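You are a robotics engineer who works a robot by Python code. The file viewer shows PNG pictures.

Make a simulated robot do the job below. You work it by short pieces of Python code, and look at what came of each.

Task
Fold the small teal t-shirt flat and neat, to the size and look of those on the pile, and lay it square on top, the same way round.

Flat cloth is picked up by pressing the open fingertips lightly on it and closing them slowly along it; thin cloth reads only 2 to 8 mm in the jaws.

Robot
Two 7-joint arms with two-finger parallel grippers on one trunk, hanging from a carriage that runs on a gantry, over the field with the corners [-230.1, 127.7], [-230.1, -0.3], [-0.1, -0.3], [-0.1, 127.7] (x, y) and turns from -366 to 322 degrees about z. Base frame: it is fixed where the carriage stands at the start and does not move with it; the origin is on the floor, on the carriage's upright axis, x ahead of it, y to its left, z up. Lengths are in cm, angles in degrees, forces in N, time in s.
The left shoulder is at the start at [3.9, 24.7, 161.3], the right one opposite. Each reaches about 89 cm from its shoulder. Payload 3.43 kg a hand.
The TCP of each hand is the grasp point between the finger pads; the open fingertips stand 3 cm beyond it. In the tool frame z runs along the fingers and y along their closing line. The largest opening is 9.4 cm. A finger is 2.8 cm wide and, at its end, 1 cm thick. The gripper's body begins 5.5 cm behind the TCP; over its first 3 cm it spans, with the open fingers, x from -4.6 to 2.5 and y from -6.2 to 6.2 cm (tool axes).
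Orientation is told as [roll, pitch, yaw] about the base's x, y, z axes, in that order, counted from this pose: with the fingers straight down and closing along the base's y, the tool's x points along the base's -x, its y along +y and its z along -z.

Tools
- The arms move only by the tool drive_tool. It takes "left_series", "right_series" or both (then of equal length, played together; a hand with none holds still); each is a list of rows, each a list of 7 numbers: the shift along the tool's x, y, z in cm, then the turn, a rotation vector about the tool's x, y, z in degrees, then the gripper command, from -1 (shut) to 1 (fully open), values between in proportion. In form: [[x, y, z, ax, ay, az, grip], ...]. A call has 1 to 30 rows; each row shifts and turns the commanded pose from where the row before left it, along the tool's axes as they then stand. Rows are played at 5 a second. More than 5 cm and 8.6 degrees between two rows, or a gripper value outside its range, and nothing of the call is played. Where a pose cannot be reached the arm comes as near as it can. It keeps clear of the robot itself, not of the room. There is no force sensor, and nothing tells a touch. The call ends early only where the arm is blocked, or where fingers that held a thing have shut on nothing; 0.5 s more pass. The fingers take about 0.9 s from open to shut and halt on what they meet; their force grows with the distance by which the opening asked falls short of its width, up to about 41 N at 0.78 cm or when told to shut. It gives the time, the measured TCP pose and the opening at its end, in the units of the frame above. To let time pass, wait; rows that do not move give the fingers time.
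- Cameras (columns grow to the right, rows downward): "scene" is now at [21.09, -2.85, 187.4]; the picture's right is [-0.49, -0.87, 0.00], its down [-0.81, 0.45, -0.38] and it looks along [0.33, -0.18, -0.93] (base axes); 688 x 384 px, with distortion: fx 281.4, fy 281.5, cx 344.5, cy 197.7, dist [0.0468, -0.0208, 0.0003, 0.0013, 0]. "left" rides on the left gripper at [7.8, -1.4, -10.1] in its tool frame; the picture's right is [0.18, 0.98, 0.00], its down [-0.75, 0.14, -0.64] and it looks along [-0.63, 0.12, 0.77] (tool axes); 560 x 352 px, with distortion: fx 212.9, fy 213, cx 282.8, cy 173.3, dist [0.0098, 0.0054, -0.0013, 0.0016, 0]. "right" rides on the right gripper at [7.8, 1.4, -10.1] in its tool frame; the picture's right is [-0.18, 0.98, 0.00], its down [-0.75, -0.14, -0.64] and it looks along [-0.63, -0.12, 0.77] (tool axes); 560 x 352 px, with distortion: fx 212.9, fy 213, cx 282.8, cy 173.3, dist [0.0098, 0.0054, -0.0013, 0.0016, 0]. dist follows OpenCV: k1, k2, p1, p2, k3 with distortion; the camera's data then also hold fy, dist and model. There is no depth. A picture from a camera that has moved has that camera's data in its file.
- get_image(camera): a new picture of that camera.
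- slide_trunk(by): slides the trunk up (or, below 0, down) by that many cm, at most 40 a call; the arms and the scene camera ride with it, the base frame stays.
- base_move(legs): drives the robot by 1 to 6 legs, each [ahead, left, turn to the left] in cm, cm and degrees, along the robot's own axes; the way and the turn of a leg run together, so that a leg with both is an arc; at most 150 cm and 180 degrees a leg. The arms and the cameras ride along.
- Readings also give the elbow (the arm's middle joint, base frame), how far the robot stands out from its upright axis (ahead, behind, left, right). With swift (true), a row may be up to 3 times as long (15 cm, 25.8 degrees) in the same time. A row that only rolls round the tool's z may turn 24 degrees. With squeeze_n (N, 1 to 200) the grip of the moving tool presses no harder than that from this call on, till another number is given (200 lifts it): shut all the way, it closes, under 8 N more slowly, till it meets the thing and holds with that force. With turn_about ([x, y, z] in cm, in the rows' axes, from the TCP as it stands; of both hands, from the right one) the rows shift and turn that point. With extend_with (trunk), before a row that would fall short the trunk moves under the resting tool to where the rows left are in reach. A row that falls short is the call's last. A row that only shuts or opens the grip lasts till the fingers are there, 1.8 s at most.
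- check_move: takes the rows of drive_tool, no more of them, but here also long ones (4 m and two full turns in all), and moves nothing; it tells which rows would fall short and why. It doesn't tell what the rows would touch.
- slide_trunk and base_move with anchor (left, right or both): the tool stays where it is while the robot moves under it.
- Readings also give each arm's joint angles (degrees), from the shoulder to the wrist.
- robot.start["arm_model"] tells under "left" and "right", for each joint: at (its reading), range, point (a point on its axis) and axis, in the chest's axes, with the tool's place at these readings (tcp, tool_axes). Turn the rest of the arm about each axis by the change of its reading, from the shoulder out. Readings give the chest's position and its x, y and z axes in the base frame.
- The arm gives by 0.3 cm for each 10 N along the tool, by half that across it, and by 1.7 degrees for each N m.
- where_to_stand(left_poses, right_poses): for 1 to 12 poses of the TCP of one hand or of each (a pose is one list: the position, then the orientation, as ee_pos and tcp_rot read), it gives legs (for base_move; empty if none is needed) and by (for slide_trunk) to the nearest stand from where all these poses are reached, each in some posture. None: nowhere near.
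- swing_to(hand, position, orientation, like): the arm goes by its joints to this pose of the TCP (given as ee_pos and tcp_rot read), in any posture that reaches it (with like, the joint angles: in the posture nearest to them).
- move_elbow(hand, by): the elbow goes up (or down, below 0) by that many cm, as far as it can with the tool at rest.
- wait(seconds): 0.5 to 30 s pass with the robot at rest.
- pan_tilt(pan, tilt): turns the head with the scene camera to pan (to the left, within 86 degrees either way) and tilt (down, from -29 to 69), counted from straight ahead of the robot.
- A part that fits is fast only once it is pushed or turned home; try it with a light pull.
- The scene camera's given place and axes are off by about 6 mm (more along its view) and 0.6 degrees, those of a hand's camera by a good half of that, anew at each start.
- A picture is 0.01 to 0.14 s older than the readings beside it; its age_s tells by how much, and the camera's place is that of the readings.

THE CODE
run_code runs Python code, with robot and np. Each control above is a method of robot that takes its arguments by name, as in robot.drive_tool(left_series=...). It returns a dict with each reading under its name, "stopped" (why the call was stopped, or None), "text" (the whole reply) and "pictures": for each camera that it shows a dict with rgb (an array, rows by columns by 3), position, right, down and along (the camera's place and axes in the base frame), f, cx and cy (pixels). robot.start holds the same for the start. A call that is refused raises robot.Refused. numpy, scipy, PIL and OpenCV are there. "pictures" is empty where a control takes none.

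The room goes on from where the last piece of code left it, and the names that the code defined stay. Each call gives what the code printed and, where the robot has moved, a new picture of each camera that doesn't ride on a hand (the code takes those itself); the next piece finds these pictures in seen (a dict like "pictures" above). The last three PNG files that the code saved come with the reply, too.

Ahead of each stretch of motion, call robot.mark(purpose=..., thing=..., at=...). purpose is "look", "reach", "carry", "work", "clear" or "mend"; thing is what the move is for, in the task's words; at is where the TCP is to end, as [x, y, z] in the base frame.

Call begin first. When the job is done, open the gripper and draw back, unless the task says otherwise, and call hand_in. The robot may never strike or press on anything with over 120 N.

Request:
begin()

```text
The code runs in /workdir/runs/start0.
clock: 0.0
left_ee_pos: [50.21, 7.39, 111.3]
left_tcp_rot: [0.0, 0.0, 0.0]
left_finger_gap: 9.39
left_joint angles: [16.4, -6.1, -19.1, 78.0, -2.1, -95.5, 22.1]
left_elbow: [16.2, 20.1, 130.0]
right_ee_pos: [42.18, -29.07, 111.19]
right_tcp_rot: [0.0, 0.0, 0.0]
right_finger_gap: 9.39
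right_joint angles: [-1.2, 0.0, 6.4, 100.6, 1.0, -99.4, -7.4]
right_elbow: [6.3, -24.9, 127.4]
trunk travel left (down, up): [-76.6, 1.5]
robot x, y, heading: [-0.17, 0.14, 0.1]
stands out: [55.0, 9.0, 31.0, 35.0]
chest position: [-0.09, 0.06, 161.33]
chest axes: [[1.0, 0.0, 0.0], [0.0, 1.0, 0.0], [0.0, 0.0, 1.0]]
head pan, tilt: [-29.2, 67.8]
at 0 s; pictures: scene
```

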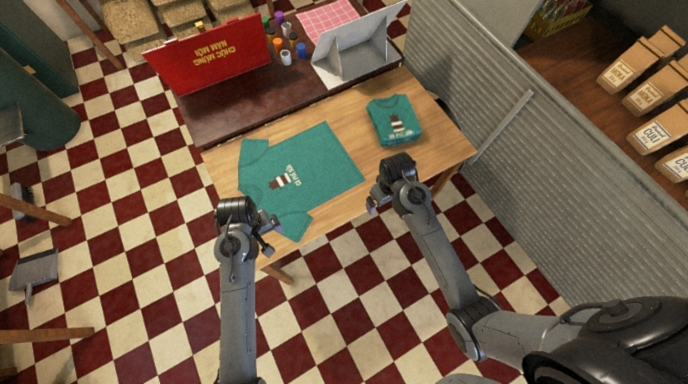

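```python
from PIL import Image
import cv2, json
print(robot.start.keys())
for k,v in robot.start.items():
    if k not in('pictures','text'): print(k, v)
P={}
for c in ['scene','left','right']:
    r=robot.get_image(camera=c)
    P[c]=r['pictures'][c]
    print(c,{k:v for k,v in P[c].items() if k!='rgb'})
def save(im,name,s=2,crop=None):
    if crop: im=im[crop[1]:crop[3],crop[0]:crop[2]]
    Image.fromarray(im).resize((int(im.shape[1]*s),int(im.shape[0]*s)),Image.LANCZOS).save(name)
save(P['scene']['rgb'],'s.png',5,(190,50,490,280))
save(P['left']['rgb'],'l.png',2.5)
save(P['right']['rgb'],'r.png',2.5)
```

```text
dict_keys(['stopped', 'text', 'clock', 'left_ee_pos', 'left_tcp_rot', 'left_finger_gap', 'left_joint angles', 'left_elbow', 'right_ee_pos', 'right_tcp_rot', 'right_finger_gap', 'right_joint angles', 'right_elbow', 'trunk travel left (down, up)', 'robot x, y, heading', 'stands out', 'chest position', 'chest axes', 'head pan, tilt', 'pictures', 'arm_model'])
stopped None
clock 0.0
left_ee_pos [50.21, 7.39, 111.3]
left_tcp_rot [0.0, 0.0, 0.0]
left_finger_gap 9.39
left_joint angles [16.4, -6.1, -19.1, 78.0, -2.1, -95.5, 22.1]
left_elbow [16.2, 20.1, 130.0]
right_ee_pos [42.18, -29.07, 111.19]
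right_tcp_rot [0.0, 0.0, 0.0]
right_finger_gap 9.39
right_joint angles [-1.2, 0.0, 6.4, 100.6, 1.0, -99.4, -7.4]
right_elbow [6.3, -24.9, 127.4]
trunk travel left (down, up) [-76.6, 1.5]
robot x, y, heading [-0.17, 0.14, 0.1]
stands out [55.0, 9.0, 31.0, 35.0]
chest position [-0.09, 0.06, 161.33]
chest axes [[1.0, 0.0, 0.0], [0.0, 1.0, 0.0], [0.0, 0.0, 1.0]]
head pan, tilt [-29.2, 67.8]
arm_model {'left': {'at': [16.43, -6.1, -19.08, 77.99, -2.14, -95.5, 22.14], 'range': [[-66.0, 170.0], [-23.0, 147.0], [-147.0, 147.0], [2.0, 144.0], [-84.0, 84.0], [-115.0, 115.0], [-172.0, 172.0]], 'point': [[4.0, 17.32, 0.0], [4.0, 24.62, 0.0], [6.86, 23.54, -9.69], [16.33, 20.0, -31.37], [43.09, 10.27, -31.78], [50.3, 7.34, -31.03], [50.3, 7.34, -36.53]], 'axis': [[0.0, -1.0, 0.0], [0.9592, 0.0, 0.2828], [-0.2812, 0.1062, 0.9537], [-0.3419, -0.9397, 0.0038], [-0.0885, 0.0362, 0.9954], [-0.3766, -0.9264, 0.0002], [0.0003, 0.0002, 1.0]], 'slides': [False, False, False, False, False, False, False], 'tcp': [50.29, 7.34, -50.03], 'tool_axes': [[-1.0, -0.0003, 0.0003], [-0.0003, 1.0, -0.0002], [-0.0003, -0.0002, -1.0]]}, 'right': {'at': [-1.25, 0.05, 6.36, 100.62, 1.01, -99.39, -7.38], 'range': [[-66.0, 170.0], [-23.0, 147.0], [-147.0, 147.0], [2.0, 144.0], [-84.0, 84.0], [-115.0, 115.0], [-172.0, 172.0]], 'point': [[4.0, -17.32, 0.0], [4.0, -24.62, 0.0], [3.78, -24.63, -10.16], [6.37, -24.99, -33.94], [34.63, -28.14, -32.41], [42.28, -29.12, -31.13], [42.28, -29.13, -36.63]], 'axis': [[0.0, -1.0, 0.0], [-0.9998, 0.0, 0.0218], [-0.0218, -0.0008, -0.9998], [-0.1107, -0.9938, 0.0032], [0.1617, -0.0212, -0.9866], [-0.1281, -0.9918, 0.0003], [-0.0001, -0.0003, -1.0]], 'slides': [False, False, False, False, False, False, False], 'tcp': [42.28, -29.13, -50.13], 'tool_axes': [[-1.0, -0.0003, 0.0001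], [-0.0003, 1.0, -0.0003], [-0.0001, -0.0003, -1.0]]}}
scene {'position': array([ 21.09,  -2.85, 187.4 ]), 'right': array([-0.4886, -0.8725,  0.    ]), 'down': array([-0.8077,  0.4523, -0.3783]), 'along': array([ 0.3301, -0.1848, -0.9257]), 'f': 281.4, 'cx': 344.5, 'cy': 197.7, 'fy': 281.5, 'dist': array([ 0.0468, -0.0208,  0.0003,  0.0013,  0.    ]), 'model': 'radial', 'age_s': 0.04}
left {'position': array([ 42.47,   5.88, 121.45]), 'right': array([-1.844e-01,  9.829e-01, -5.000e-04]), 'down': array([0.7536, 0.1417, 0.6419]), 'along': array([ 0.6309,  0.1179, -0.7668]), 'f': 212.9, 'cx': 282.8, 'cy': 173.3, 'fy': 213.0, 'dist': array([ 0.0098,  0.0054, -0.0013,  0.0016,  0.    ]), 'model': 'radial', 'age_s': 0.022}
right {'position': array([ 34.38, -27.64, 121.18]), 'right': array([ 1.839e-01,  9.830e-01, -4.000e-04]), 'down': array([ 0.7536, -0.1407,  0.6421]), 'along': array([ 0.6311, -0.1183, -0.7666]), 'f': 212.9, 'cx': 282.8, 'cy': 173.3, 'fy': 213.0, 'dist': array([ 0.0098,  0.0054, -0.0013,  0.0016,  0.    ]), 'model': 'radial', 'age_s': 0.037}
at 0 s; pictures: s.png, l.png, r.png
```

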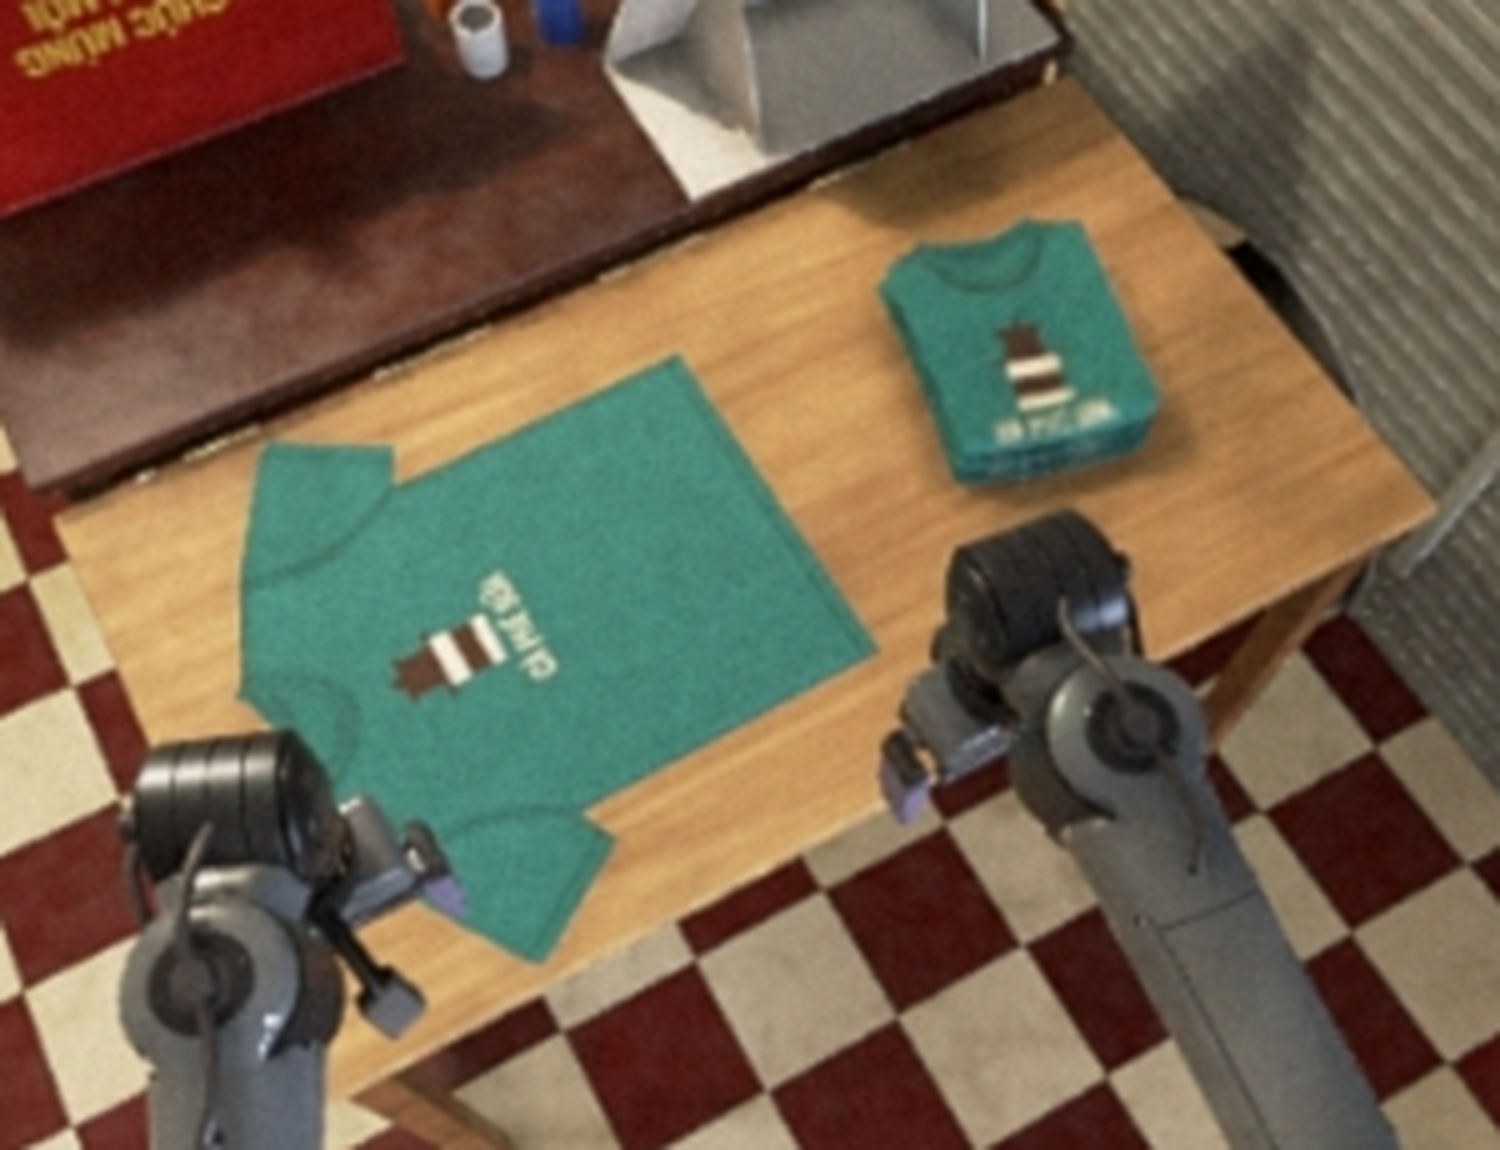

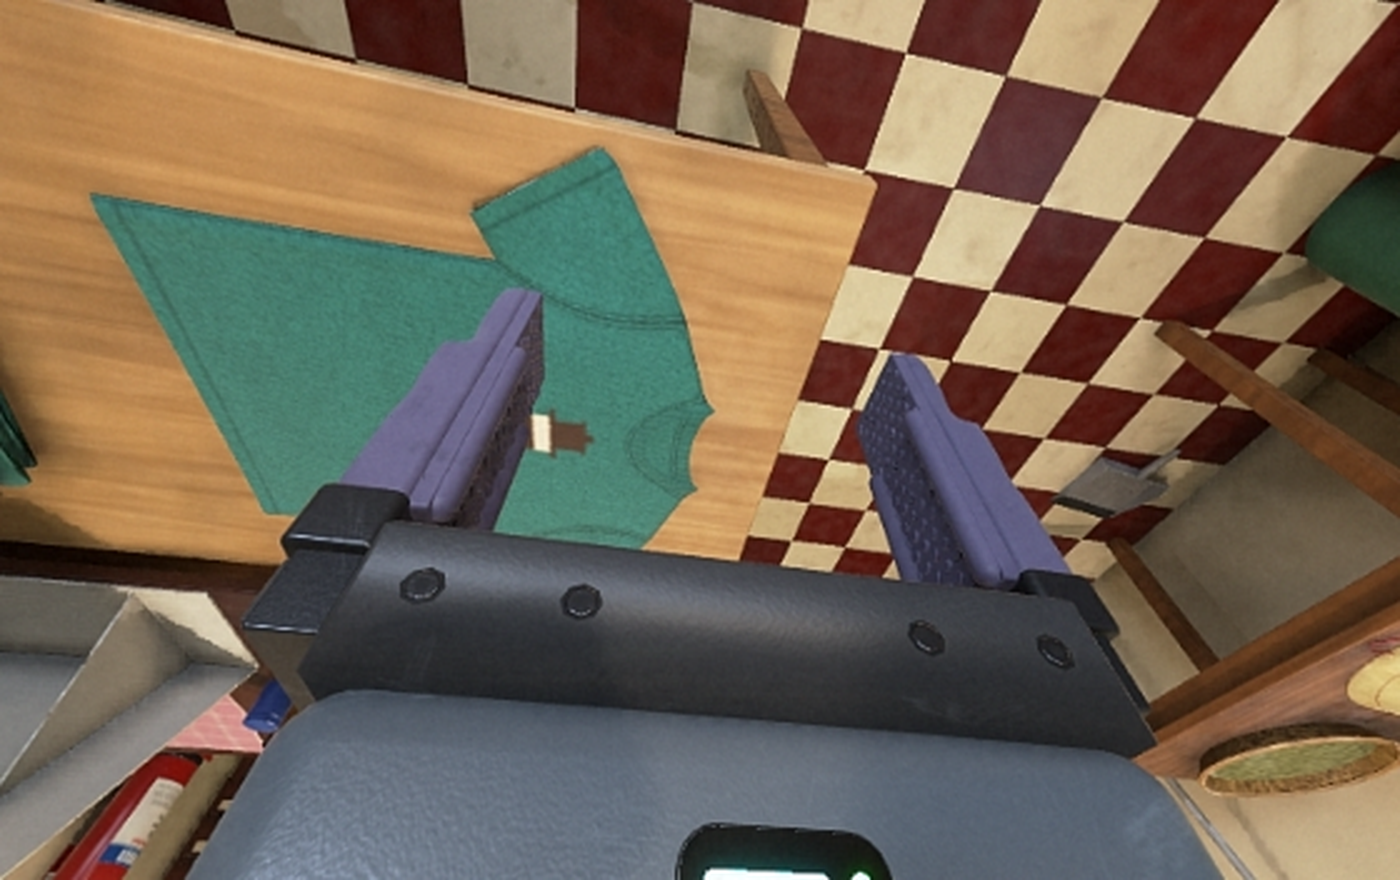

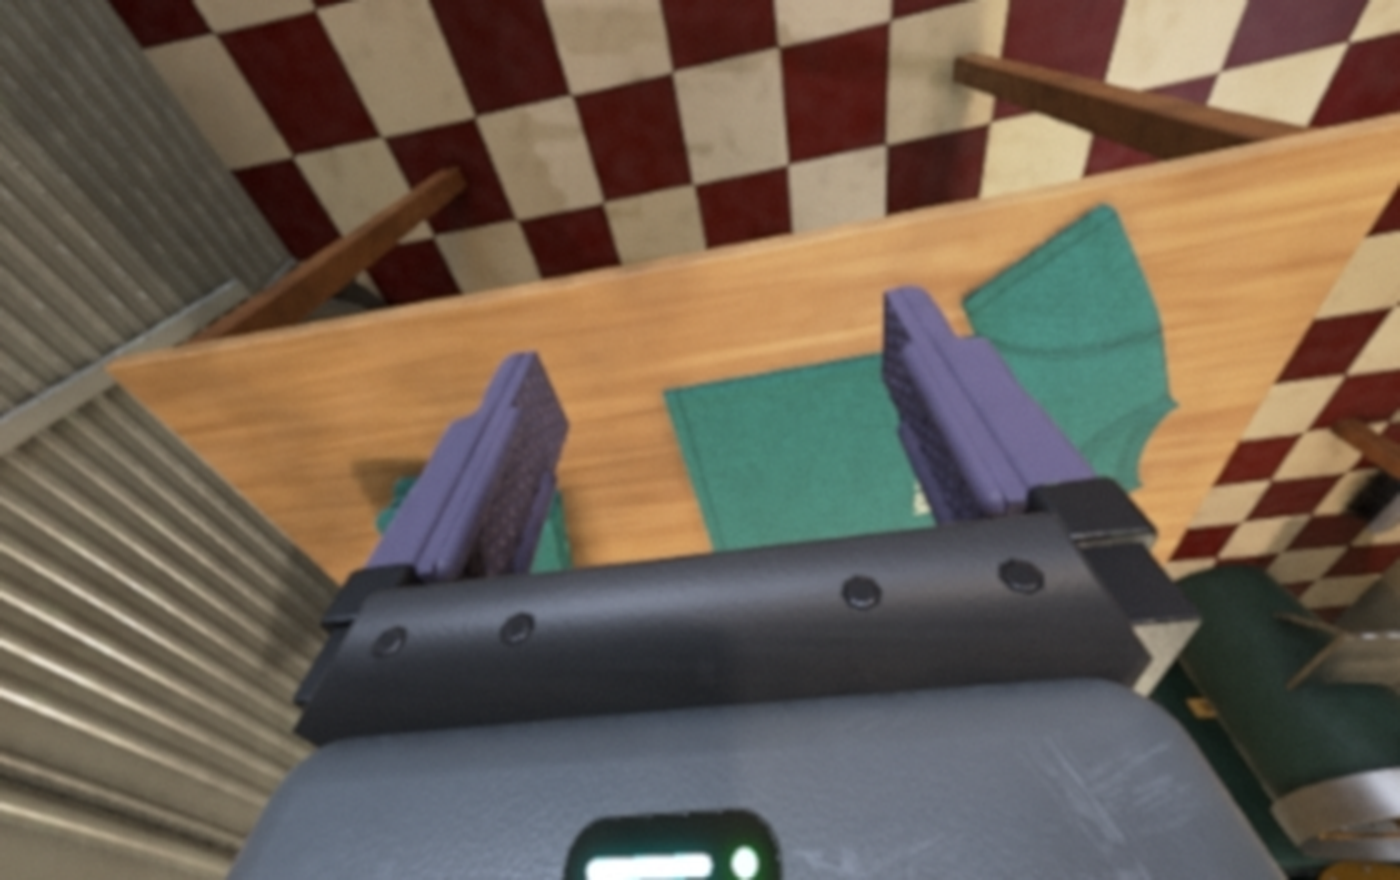

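```python
def ray(p,u,v):
    K=np.array([[p['f'],0,p['cx']],[0,p['fy'],p['cy']],[0,0,1]])
    x,y=cv2.undistortPoints(np.array([[[u,v]]],float),K,np.array(p['dist']))[0,0]
    d=x*p['right']+y*p['down']+p['along']
    return np.array(p['position'],float),d/np.linalg.norm(d)
def onz(p,u,v,z):
    o,d=ray(p,u,v); return o+d*(z-o[2])/d[2]
def proj(p,X):
    X=np.atleast_2d(np.array(X,float))-p['position']
    c=np.stack([X@p['right'],X@p['down'],X@p['along']],1)
    K=np.array([[p['f'],0,p['cx']],[0,p['fy'],p['cy']],[0,0,1]])
    return cv2.projectPoints(c,np.zeros(3),np.zeros(3),K,np.array(p['dist']))[0][:,0]
def tri(rs):
    A=np.zeros((3,3));b=np.zeros(3)
    for o,d in rs:
        M=np.eye(3)-np.outer(d,d);A+=M;b+=M@o
    X=np.linalg.solve(A,b)
    return X,[round(float(np.linalg.norm(np.cross(X-o,d))),2) for o,d in rs]
S=lambda u,v:(190+(u+.5)/5-.5,50+(v+.5)/5-.5)
H=lambda u,v:((u+.5)/2.5-.5,(v+.5)/2.5-.5)
pts={'hem_near':((879,652),(91,193),(664,391)),
'slv_near_out':((540,965),(602,147),(1108,204)),
'slv_near_in':((615,840),(471,211),(962,300)),
'hem_far':((677,353),(266,513),None),
'neck_far':((237,694),(696,489),(1140,487)),
'neck_near':(None,(714,410),(1179,405)),
'tab_nr':((1438,512),None,(104,366)),
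}
for k,(s,l,r) in pts.items():
    rs=[]
    if s: rs.append(ray(P['scene'],*S(*s)))
    if l: rs.append(ray(P['left'],*H(*l)))
    if r: rs.append(ray(P['right'],*H(*r)))
    X,e=tri(rs);print(k,X.round(1),e)
    if l and r: 
        X,e=tri(rs[-2:]);print('   hands',X.round(1),e)
```

```text
hem_near [ 62.8 -36.8  79.1] [0.58, 0.2, 0.5]
   hands [ 63.3 -37.4  78.6] [0.01, 0.01]
slv_near_out [52.7  0.3 78.1] [0.54, 0.35, 0.24]
   hands [52.7 -0.1 78.4] [0.04, 0.04]
slv_near_in [59.  -9.6 78.1] [0.56, 0.36, 0.24]
   hands [59.1 -9.9 78.2] [0.09, 0.09]
hem_far [ 97.3 -35.2  80.4] [0.06, 0.06]
neck_far [86.4 12.7 78.1] [0.41, 0.13, 0.3]
   hands [86.9 12.8 77.9] [0.04, 0.04]
neck_near [74.9 12.6 78. ] [0.01, 0.01]
   hands [74.9 12.6 78. ] [0.01, 0.01]
tab_nr [ 49.9 -84.4  81.1] [0.25, 0.25]
at 0 s; pictures: none, as the robot has not moved
```

```python
from PIL import ImageDraw
def ortho(p,z,xr=(40,120),yr=(-95,35),s=12,grid=True,name=None):
    # image: up = +x, right = -y
    xs=np.arange(xr[1],xr[0],-1/s);ys=np.arange(yr[1],yr[0],-1/s)
    XX,YY=np.meshgrid(xs,ys,indexing='ij')
    W=np.stack([XX,YY,np.full_like(XX,z)],-1)-p['position']
    a=W@p['along'];a=np.where(a>0.5,a,np.nan)
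    x=W@p['right']/a;y=W@p['down']/a
    k1,k2,p1,p2,k3=p['dist'];r2=x*x+y*y
    r2=np.where(r2<3.2,r2,np.nan)
    f=1+k1*r2+k2*r2*r2
    u=(x*f+2*p1*x*y+p2*(r2+2*x*x))*p['f']+p['cx'];v=(y*f+p1*(r2+2*y*y)+2*p2*x*y)*p['fy']+p['cy']
    im=cv2.remap(p['rgb'],np.nan_to_num(u,nan=-10).astype('f4'),np.nan_to_num(v,nan=-10).astype('f4'),cv2.INTER_CUBIC)
    I=Image.fromarray(im)
    if grid:
        d=ImageDraw.Draw(I,'RGBA')
        for x in range(int(np.ceil(xr[0]/5)*5),int(xr[1])+1,5):
            d.line([(0,(xr[1]-x)*s),(I.width,(xr[1]-x)*s)],fill=(255,255,255,90 if x%10==0 else 40));d.text((2,(xr[1]-x)*s-11),str(x),fill=(255,255,0,255))
        for y in range(int(np.ceil(yr[0]/5)*5),int(yr[1])+1,5):
            d.line([((yr[1]-y)*s,0),((yr[1]-y)*s,I.height)],fill=(255,255,255,90 if y%10==0 else 40));d.text(((yr[1]-y)*s+2,2),str(y),fill=(255,255,0,255))
    if name: I.save(name)
    return I
# average several scene frames to cut the noise
def avg(c,n=6):
    ps=[robot.get_image(camera=c)['pictures'][c] for _ in range(n)]
    p=dict(ps[0]);p['rgb']=np.mean([q['rgb'] for q in ps],0).round().astype('u1');return p
P0={c:avg(c) for c in ['scene','left','right']}
ortho(P0['scene'],78.2,name='o1.png');ortho(P0['left'],78.2,name='o2.png')
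save(P0['scene']['rgb'],'s.png',12,(350,80,440,160))
```

```text
at 0 s; pictures: o1.png, o2.png, s.png
```

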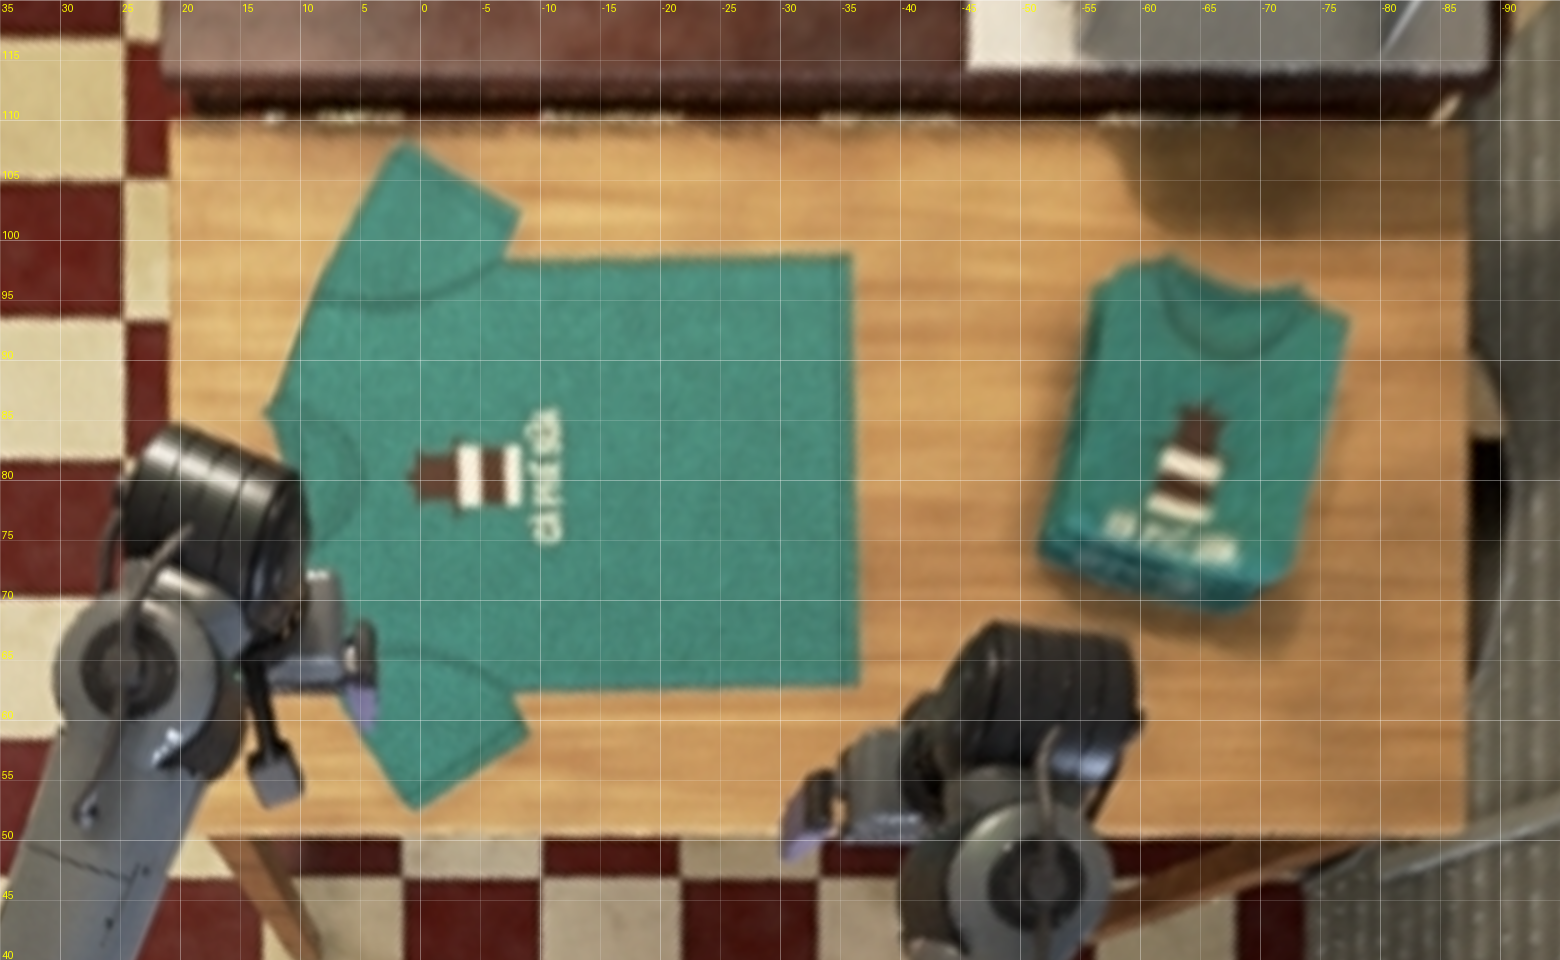

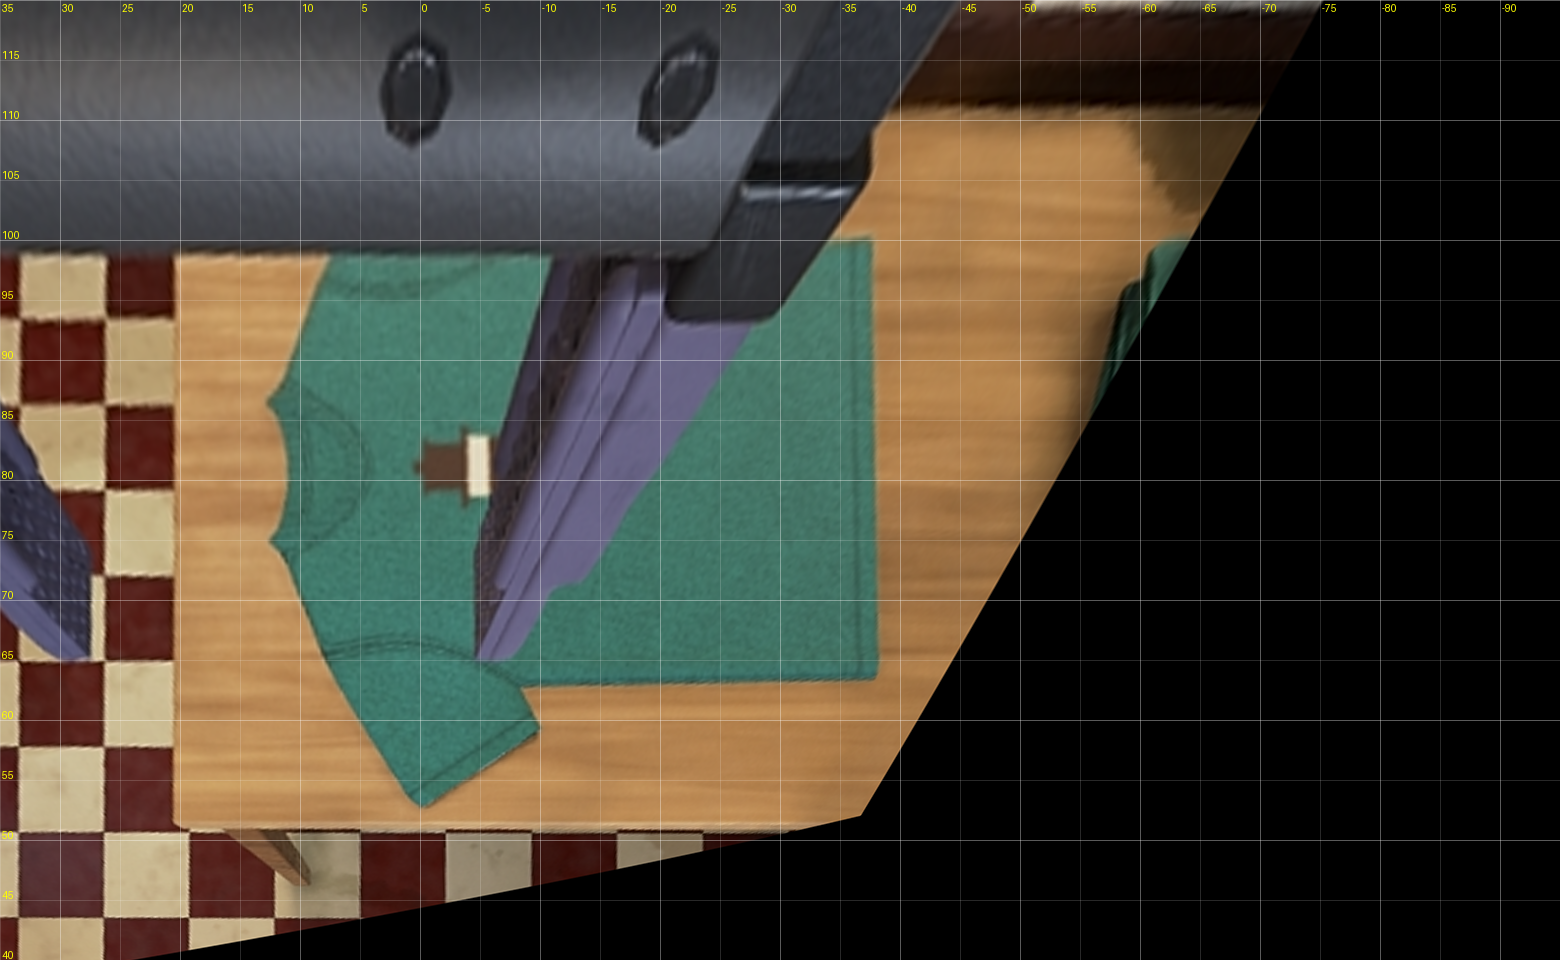

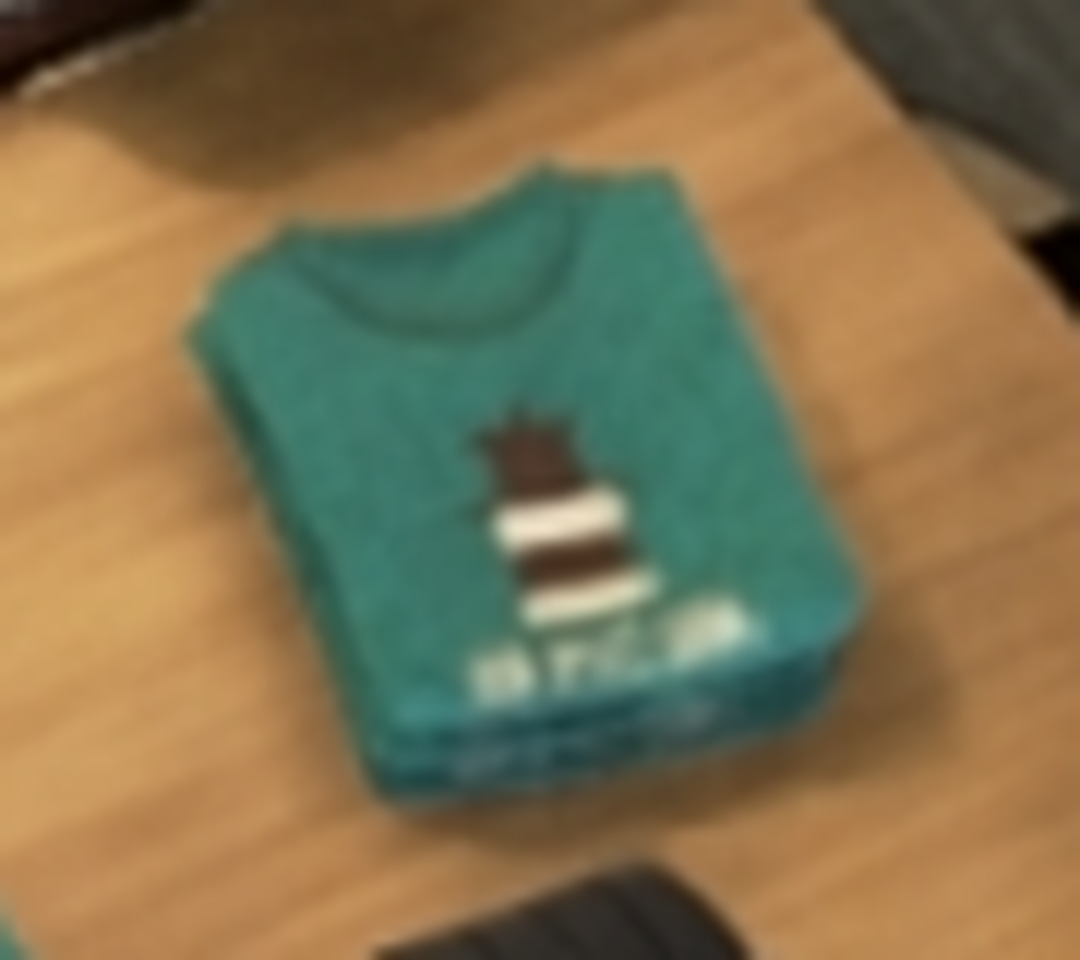

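```python
import time
from scipy.spatial.transform import Rotation as Ro, Slerp
from scipy.optimize import least_squares
AM=robot.start['arm_model']
R0=np.diag([-1.,1,-1])
def rpy2R(r): return Ro.from_euler('xyz',r,degrees=True).as_matrix()@R0
def R2rpy(R): return Ro.from_matrix(R@R0.T).as_euler('xyz',degrees=True)
def fk(h,q,full=False):
    m=AM[h];R=np.eye(3);t=np.zeros(3);ps=[]
    for i in range(7):
        a=np.array(m['axis'][i]);a=a/np.linalg.norm(a);p=np.array(m['point'][i])
        ps.append(R@p+t)
        Ri=cv2.Rodrigues(a*np.radians(q[i]-m['at'][i]))[0]
        t=t+R@(p-Ri@p);R=R@Ri
    X=R@np.array(m['tcp'])+t;RR=R@np.array(m['tool_axes']).T
    return (X,RR,ps) if full else (X,RR)
def Rz(a): return Ro.from_euler('z',a,degrees=True).as_matrix()
def ik(h,X,R,cz,head=0,q0=None,base=(-0.1,0.05),w=0.003):
    m=AM[h];lo,hi=np.array(m['range']).T
    Xc=Rz(-head)@(np.array(X,float)-[base[0],base[1],cz]);Rc=Rz(-head)@R
    q0=np.clip(np.array(m['at'] if q0 is None else q0,float),lo+1.1,hi-1.1)
    def f(q):
        x,r=fk(h,q);return np.r_[x-Xc,cv2.Rodrigues(r@Rc.T)[0].ravel()*30,w*(q-q0)]
    s=least_squares(f,q0,bounds=(lo+1,hi-1));e=f(s.x)
    return s.x,np.linalg.norm(e[:3]),np.degrees(np.linalg.norm(e[3:6])/30)
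for el in [2,5,10,15,20,30,40]:
    q=np.array(AM['left']['at']);q[3]=el;q[4]=0
    X,R,ps=fk('left',q,True);print(el,np.linalg.norm(ps[5]-ps[1]).round(2))
for poses in [([[71.2,8,81.3,0,0,90]],[[71.2,-34,81.3,0,0,90]]),([[71.2,8,81.3,0,0,-90]],[[71.2,-34,81.3,0,0,-90]]),(None,[[81,-62,88,0,-30,-30]]),(None,[[92,-64,105,0,-70,-25]])]:
    try:
        kw={}
        if poses[0]: kw['left_poses']=poses[0]
        kw['right_poses']=poses[1]
        r=robot.where_to_stand(**kw);print(r['text'])
    except Exception as e: print(e)
save(P0['left']['rgb'],'l.png',8,(170,45,300,215))
```

```text
2 70.1
5 70.21
10 70.28
15 70.22
20 70.02
30 69.24
40 67.92
legs: None
by: None
legs: None
by: None
legs: None
by: None
legs: None
by: None
at 0 s; pictures: scene, l.png
```

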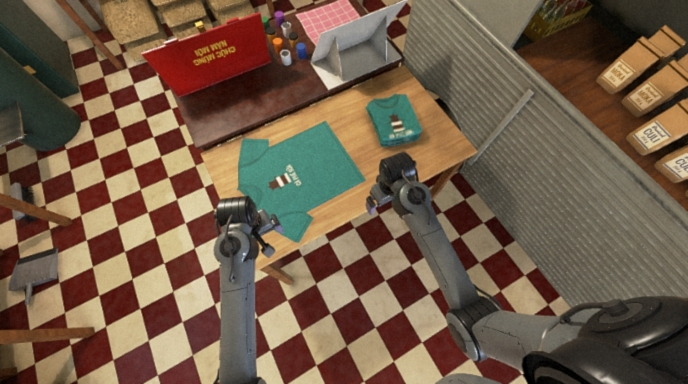

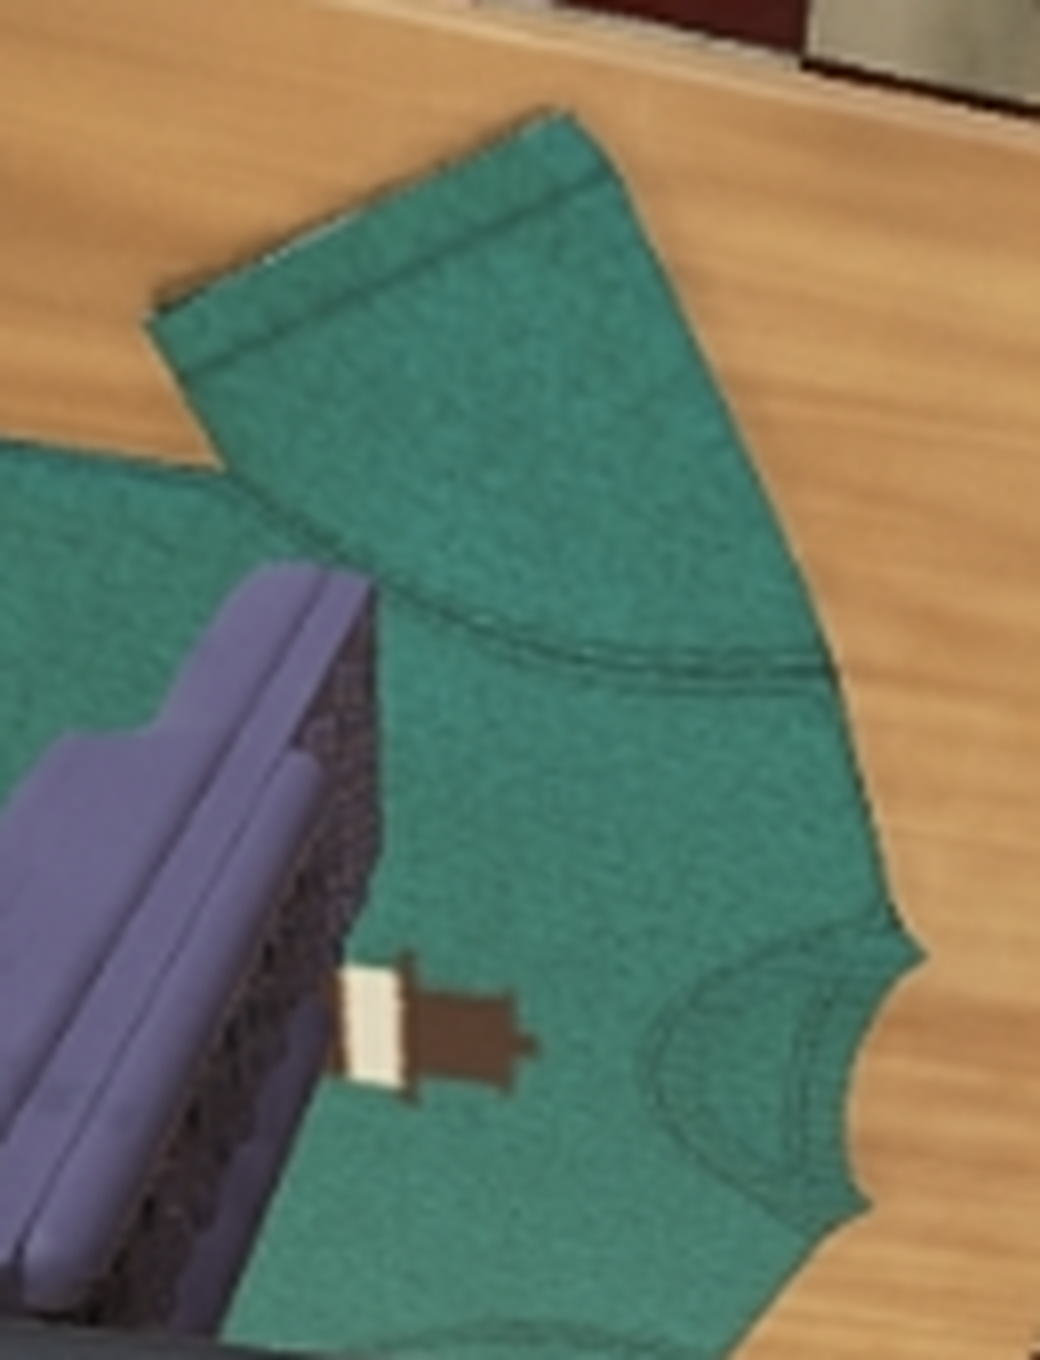

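```python
def wts(l=None,r=None):
    kw={}
    if l is not None: kw['left_poses']=l
    if r is not None: kw['right_poses']=r
    try: return robot.where_to_stand(**kw)['text'].replace('\n',' ')
    except Exception as e: return 'ERR '+str(e)
for x in [50,55,60,65,68,71,75,80,85]:
    print(x,'both',wts([[x,8,81.3,0,0,0]],[[x,-34,81.3,0,0,0]]),'| right',wts(None,[[x,-34,81.3,0,0,0]]))
for p in [[70,-58,86,0,0,0],[70,-58,86,0,-30,-20],[70,-58,86,0,-60,-20],[81,-62,88,0,-45,-30],[81,-62,88,0,-70,-30],[81,-62,108,0,-70,-30]]:
    print(p,wts(None,[p]))
print(rpy2R([0,-30,0])[:,2])
```

```text
50 both legs: [] by: -40.0 | right legs: [] by: -30.0
55 both legs: [] by: -50.0 | right legs: [] by: -40.0
60 both legs: [] by: -60.0 | right legs: [[0.0, 0.0, 15.0]] by: -40.0
65 both legs: [] by: -60.0 | right legs: [[0.0, 0.0, 15.0]] by: -60.0
68 both legs: [] by: -60.0 | right legs: [[0.0, 0.0, 30.0]] by: -50.0
71 both legs: None by: None | right legs: [[0.0, 0.0, 30.0]] by: -60.0
75 both legs: None by: None | right legs: [[0.0, 0.0, 60.0]] by: -60.0
80 both legs: None by: None | right legs: [[0.0, 0.0, 60.0]] by: -60.0
85 both legs: None by: None | right legs: [[0.0, 0.0, 60.0]] by: -60.0
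[70, -58, 86, 0, 0, 0] legs: None by: None
[70, -58, 86, 0, -30, -20] legs: [[0.0, 0.0, 30.0]] by: -60.0
[70, -58, 86, 0, -60, -20] legs: [[0.0, 0.0, 15.0]] by: -50.0
[81, -62, 88, 0, -45, -30] legs: [[0.0, 0.0, 30.0]] by: -60.0
[81, -62, 88, 0, -70, -30] legs: [[0.0, 0.0, 30.0]] by: -60.0
[81, -62, 108, 0, -70, -30] legs: [[0.0, 0.0, 30.0]] by: -40.0
[ 0.5        0.        -0.8660254]
at 0 s; pictures: scene
```

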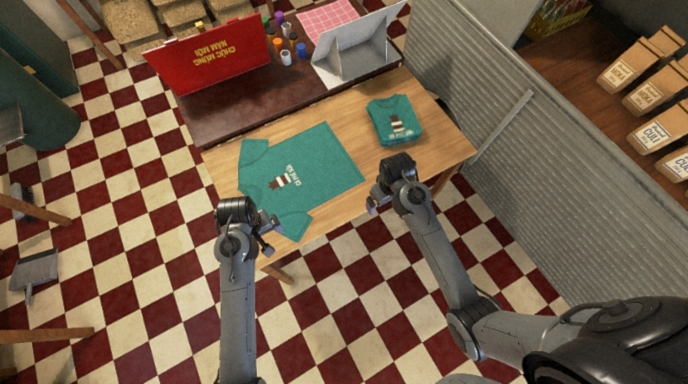

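```python
ZT=78.2
def Rax(ax,a): return Ro.from_euler(ax,a,degrees=True).as_matrix()
def ori(roll,tilt=0,az=0):
    # fingers lean by tilt towards azimuth az; roll = yaw of the upright hand
    return Rz(az)@Rax('y',-tilt)@Rz(-az)@Rz(roll)@R0
def tip2tcp(G,R): return np.array(G,float)-3*R[:,2]
def g(op): return float(np.clip(op/9.4*2-1,-1,1))
last=robot.start
def pose(h,r=None):
    r=r or last; return np.array(r[h+'_ee_pos'],float),rpy2R(r[h+'_tcp_rot'])
CMD={h:[*pose(h),1.0] for h in('left','right')}
def rows_from(start,seq):
    X,R=start[0],start[1];out=[]
    for X2,R2,gr in seq:
        out.append([*(R.T@(np.array(X2)-X)),*Ro.from_matrix(R.T@R2).as_rotvec(degrees=True),gr]);X,R=np.array(X2),R2
    return [[round(float(v),4) for v in r] for r in out]
def ease(n,a=0.25):
    t=(np.arange(n)+.5)/n;v=np.minimum(1,np.minimum(t,1-t)/a+0.12) if a>0 else np.ones(n);return np.cumsum(v)/v.sum()
from scipy.interpolate import PchipInterpolator
def path(keys,n,ts=None,a=0.25):
    # keys: [(X,R,grip)], first is the start
    ts=np.linspace(0,1,len(keys)) if ts is None else np.array(ts,float)/ts[-1]
    Xi=PchipInterpolator(ts,np.array([k[0] for k in keys],float));sl=Slerp(ts,Ro.from_matrix([k[1] for k in keys]))
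    return [(Xi(t),sl(min(t,1)).as_matrix(),float(np.interp(t,ts,[k[2] for k in keys]))) for t in ease(n,a)]
def show(r):
    for h in('left','right'):
        print(h,r[h+'_ee_pos'],r[h+'_tcp_rot'],'gap',r[h+'_finger_gap'],'q',r[h+'_joint angles'],'elb',r[h+'_elbow'],'err',(np.array(r[h+'_ee_pos'])-CMD[h][0]).round(2))
    print('chest',r['chest position'],r['robot x, y, heading'],'t',r['clock'],'stopped',r['stopped'])
def mk(L=None,R=None):
    kw={}
    if L: kw['left_series']=rows_from(CMD['left'],L)
    if R: kw['right_series']=rows_from(CMD['right'],R)
    return kw
def drive(L=None,R=None,**k):
    global last
    r=robot.drive_tool(**mk(L,R),**k);last=r
    if L: CMD['left']=list(L[-1])
    if R: CMD['right']=list(R[-1])
    show(r);return r
def sync(r):
    global last
    last=r
    for h in CMD: CMD[h][0],CMD[h][1]=pose(h)
def maxstep(L,h):
    a=np.array(rows_from(CMD[h],L));return np.linalg.norm(a[:,:3],axis=1).max().round(2),np.linalg.norm(a[:,3:6],axis=1).max().round(2)
for h,y,ro in(('left',7.3,-90),('right',-35.3,90)):
    q=None
    for X,R,cz in [([67,y,92],ori(ro,35),146.3),([67,y,92],ori(ro,35),126),([67,y,92],ori(ro,35),106.3),([70,y,87],ori(ro,10),106.3),([71.5,y,84],ori(ro,0),106.3),([71.5,y,81.2],ori(ro,0),106.3),([71.5,y,81.2],ori(ro,0),103)]:
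        q,e,a=ik(h,X,R,cz,0,q);print(h,X,cz,q.round(0),round(e,2),round(a,1))
```

```text
left [67, 7.3, 92] 146.3 [ 42.   4. -56.  43. -11. -43. -27.] 0.0 0.0
left [67, 7.3, 92] 126 [ 39.   6. -32.  77. -30. -75. -30.] 0.0 0.0
left [67, 7.3, 92] 106.3 [  48.   -9.  -11.   85.  -32. -101.  -45.] 0.0 0.0
left [70, 7.3, 87] 106.3 [  62.  -13.   -1.   51.  -26. -106.  -54.] 0.0 0.0
left [71.5, 7.3, 84] 106.3 [ 77. -13.  -1.  20. -13. -97. -64.] 0.01 0.0
left [71.5, 7.3, 81.2] 106.3 [ 76. -13.  -3.  16. -11. -93. -66.] 0.0 0.0
left [71.5, 7.3, 81.2] 103 [ 77. -13.  -1.  20. -12. -98. -65.] 0.0 0.0
right [67, -35.3, 92] 146.3 [ 29.  19. -12.  49. -21. -37. -62.] 0.0 0.0
right [67, -35.3, 92] 126 [ 30.  14.  10.  79. -47. -70. -53.] 0.0 0.0
right [67, -35.3, 92] 106.3 [  50.   -3.   29.   88.  -47. -103.  -72.] 0.0 0.0
right [70, -35.3, 87] 106.3 [  61.    6.   19.   55.  -37. -110.  -71.] 0.0 0.0
right [71.5, -35.3, 84] 106.3 [  71.   10.    9.   30.  -27. -103.  -76.] 0.0 0.0
right [71.5, -35.3, 81.2] 106.3 [  70.   10.    8.   28.  -26. -100.  -77.] 0.0 0.0
right [71.5, -35.3, 81.2] 103 [  72.   10.    9.   30.  -26. -104.  -76.] 0.0 0.0
at 0 s; pictures: none, as the robot has not moved
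```

```python
robot.mark(purpose='reach',thing='teal t-shirt, near fold line at shoulder and hem',at=[71.3,7.3,81.3])
r=robot.slide_trunk(by=-15);sync(r);show(r)
P1={c:avg(c,4) for c in ['scene','left','right']}
L=path([CMD['left'],([67,7.3,92],ori(-90,35),g(6.5))],15)
R=path([CMD['right'],([67,-35.3,92],ori(90,35),g(6.5))],15)
print(maxstep(L,'left'),maxstep(R,'right'))
print(robot.check_move(**mk(L,R))['text'])
```

```text
left [50.21, 7.35, 96.35] [0.0, 0.0, 0.0] gap 9.39 q [16.5, -6.1, -19.1, 78.0, -2.2, -95.6, 22.2] elb [16.3, 20.0, 115.0] err [0. 0. 0.]
right [42.19, -29.07, 96.26] [0.0, 0.0, 0.0] gap 9.39 q [-1.2, 0.1, 6.3, 100.7, 1.1, -99.5, -7.4] elb [6.3, -24.9, 112.4] err [0. 0. 0.]
chest [-0.09, 0.06, 146.33] [-0.17, 0.14, 0.1] t 2.4 stopped None
(np.float64(1.43), np.float64(7.85)) (np.float64(2.14), np.float64(7.85))
every row is in reach
at 2 s; pictures: scene
```

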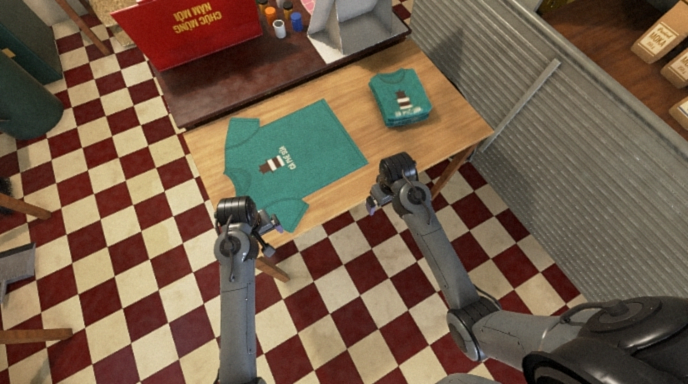

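```python
save(P1['left']['rgb'],'l.png',2.5);save(P1['right']['rgb'],'r.png',2.5)
save(P1['scene']['rgb'],'s.png',12,(355,55,445,140))
```

```text
at 2 s; pictures: l.png, r.png, s.png
```

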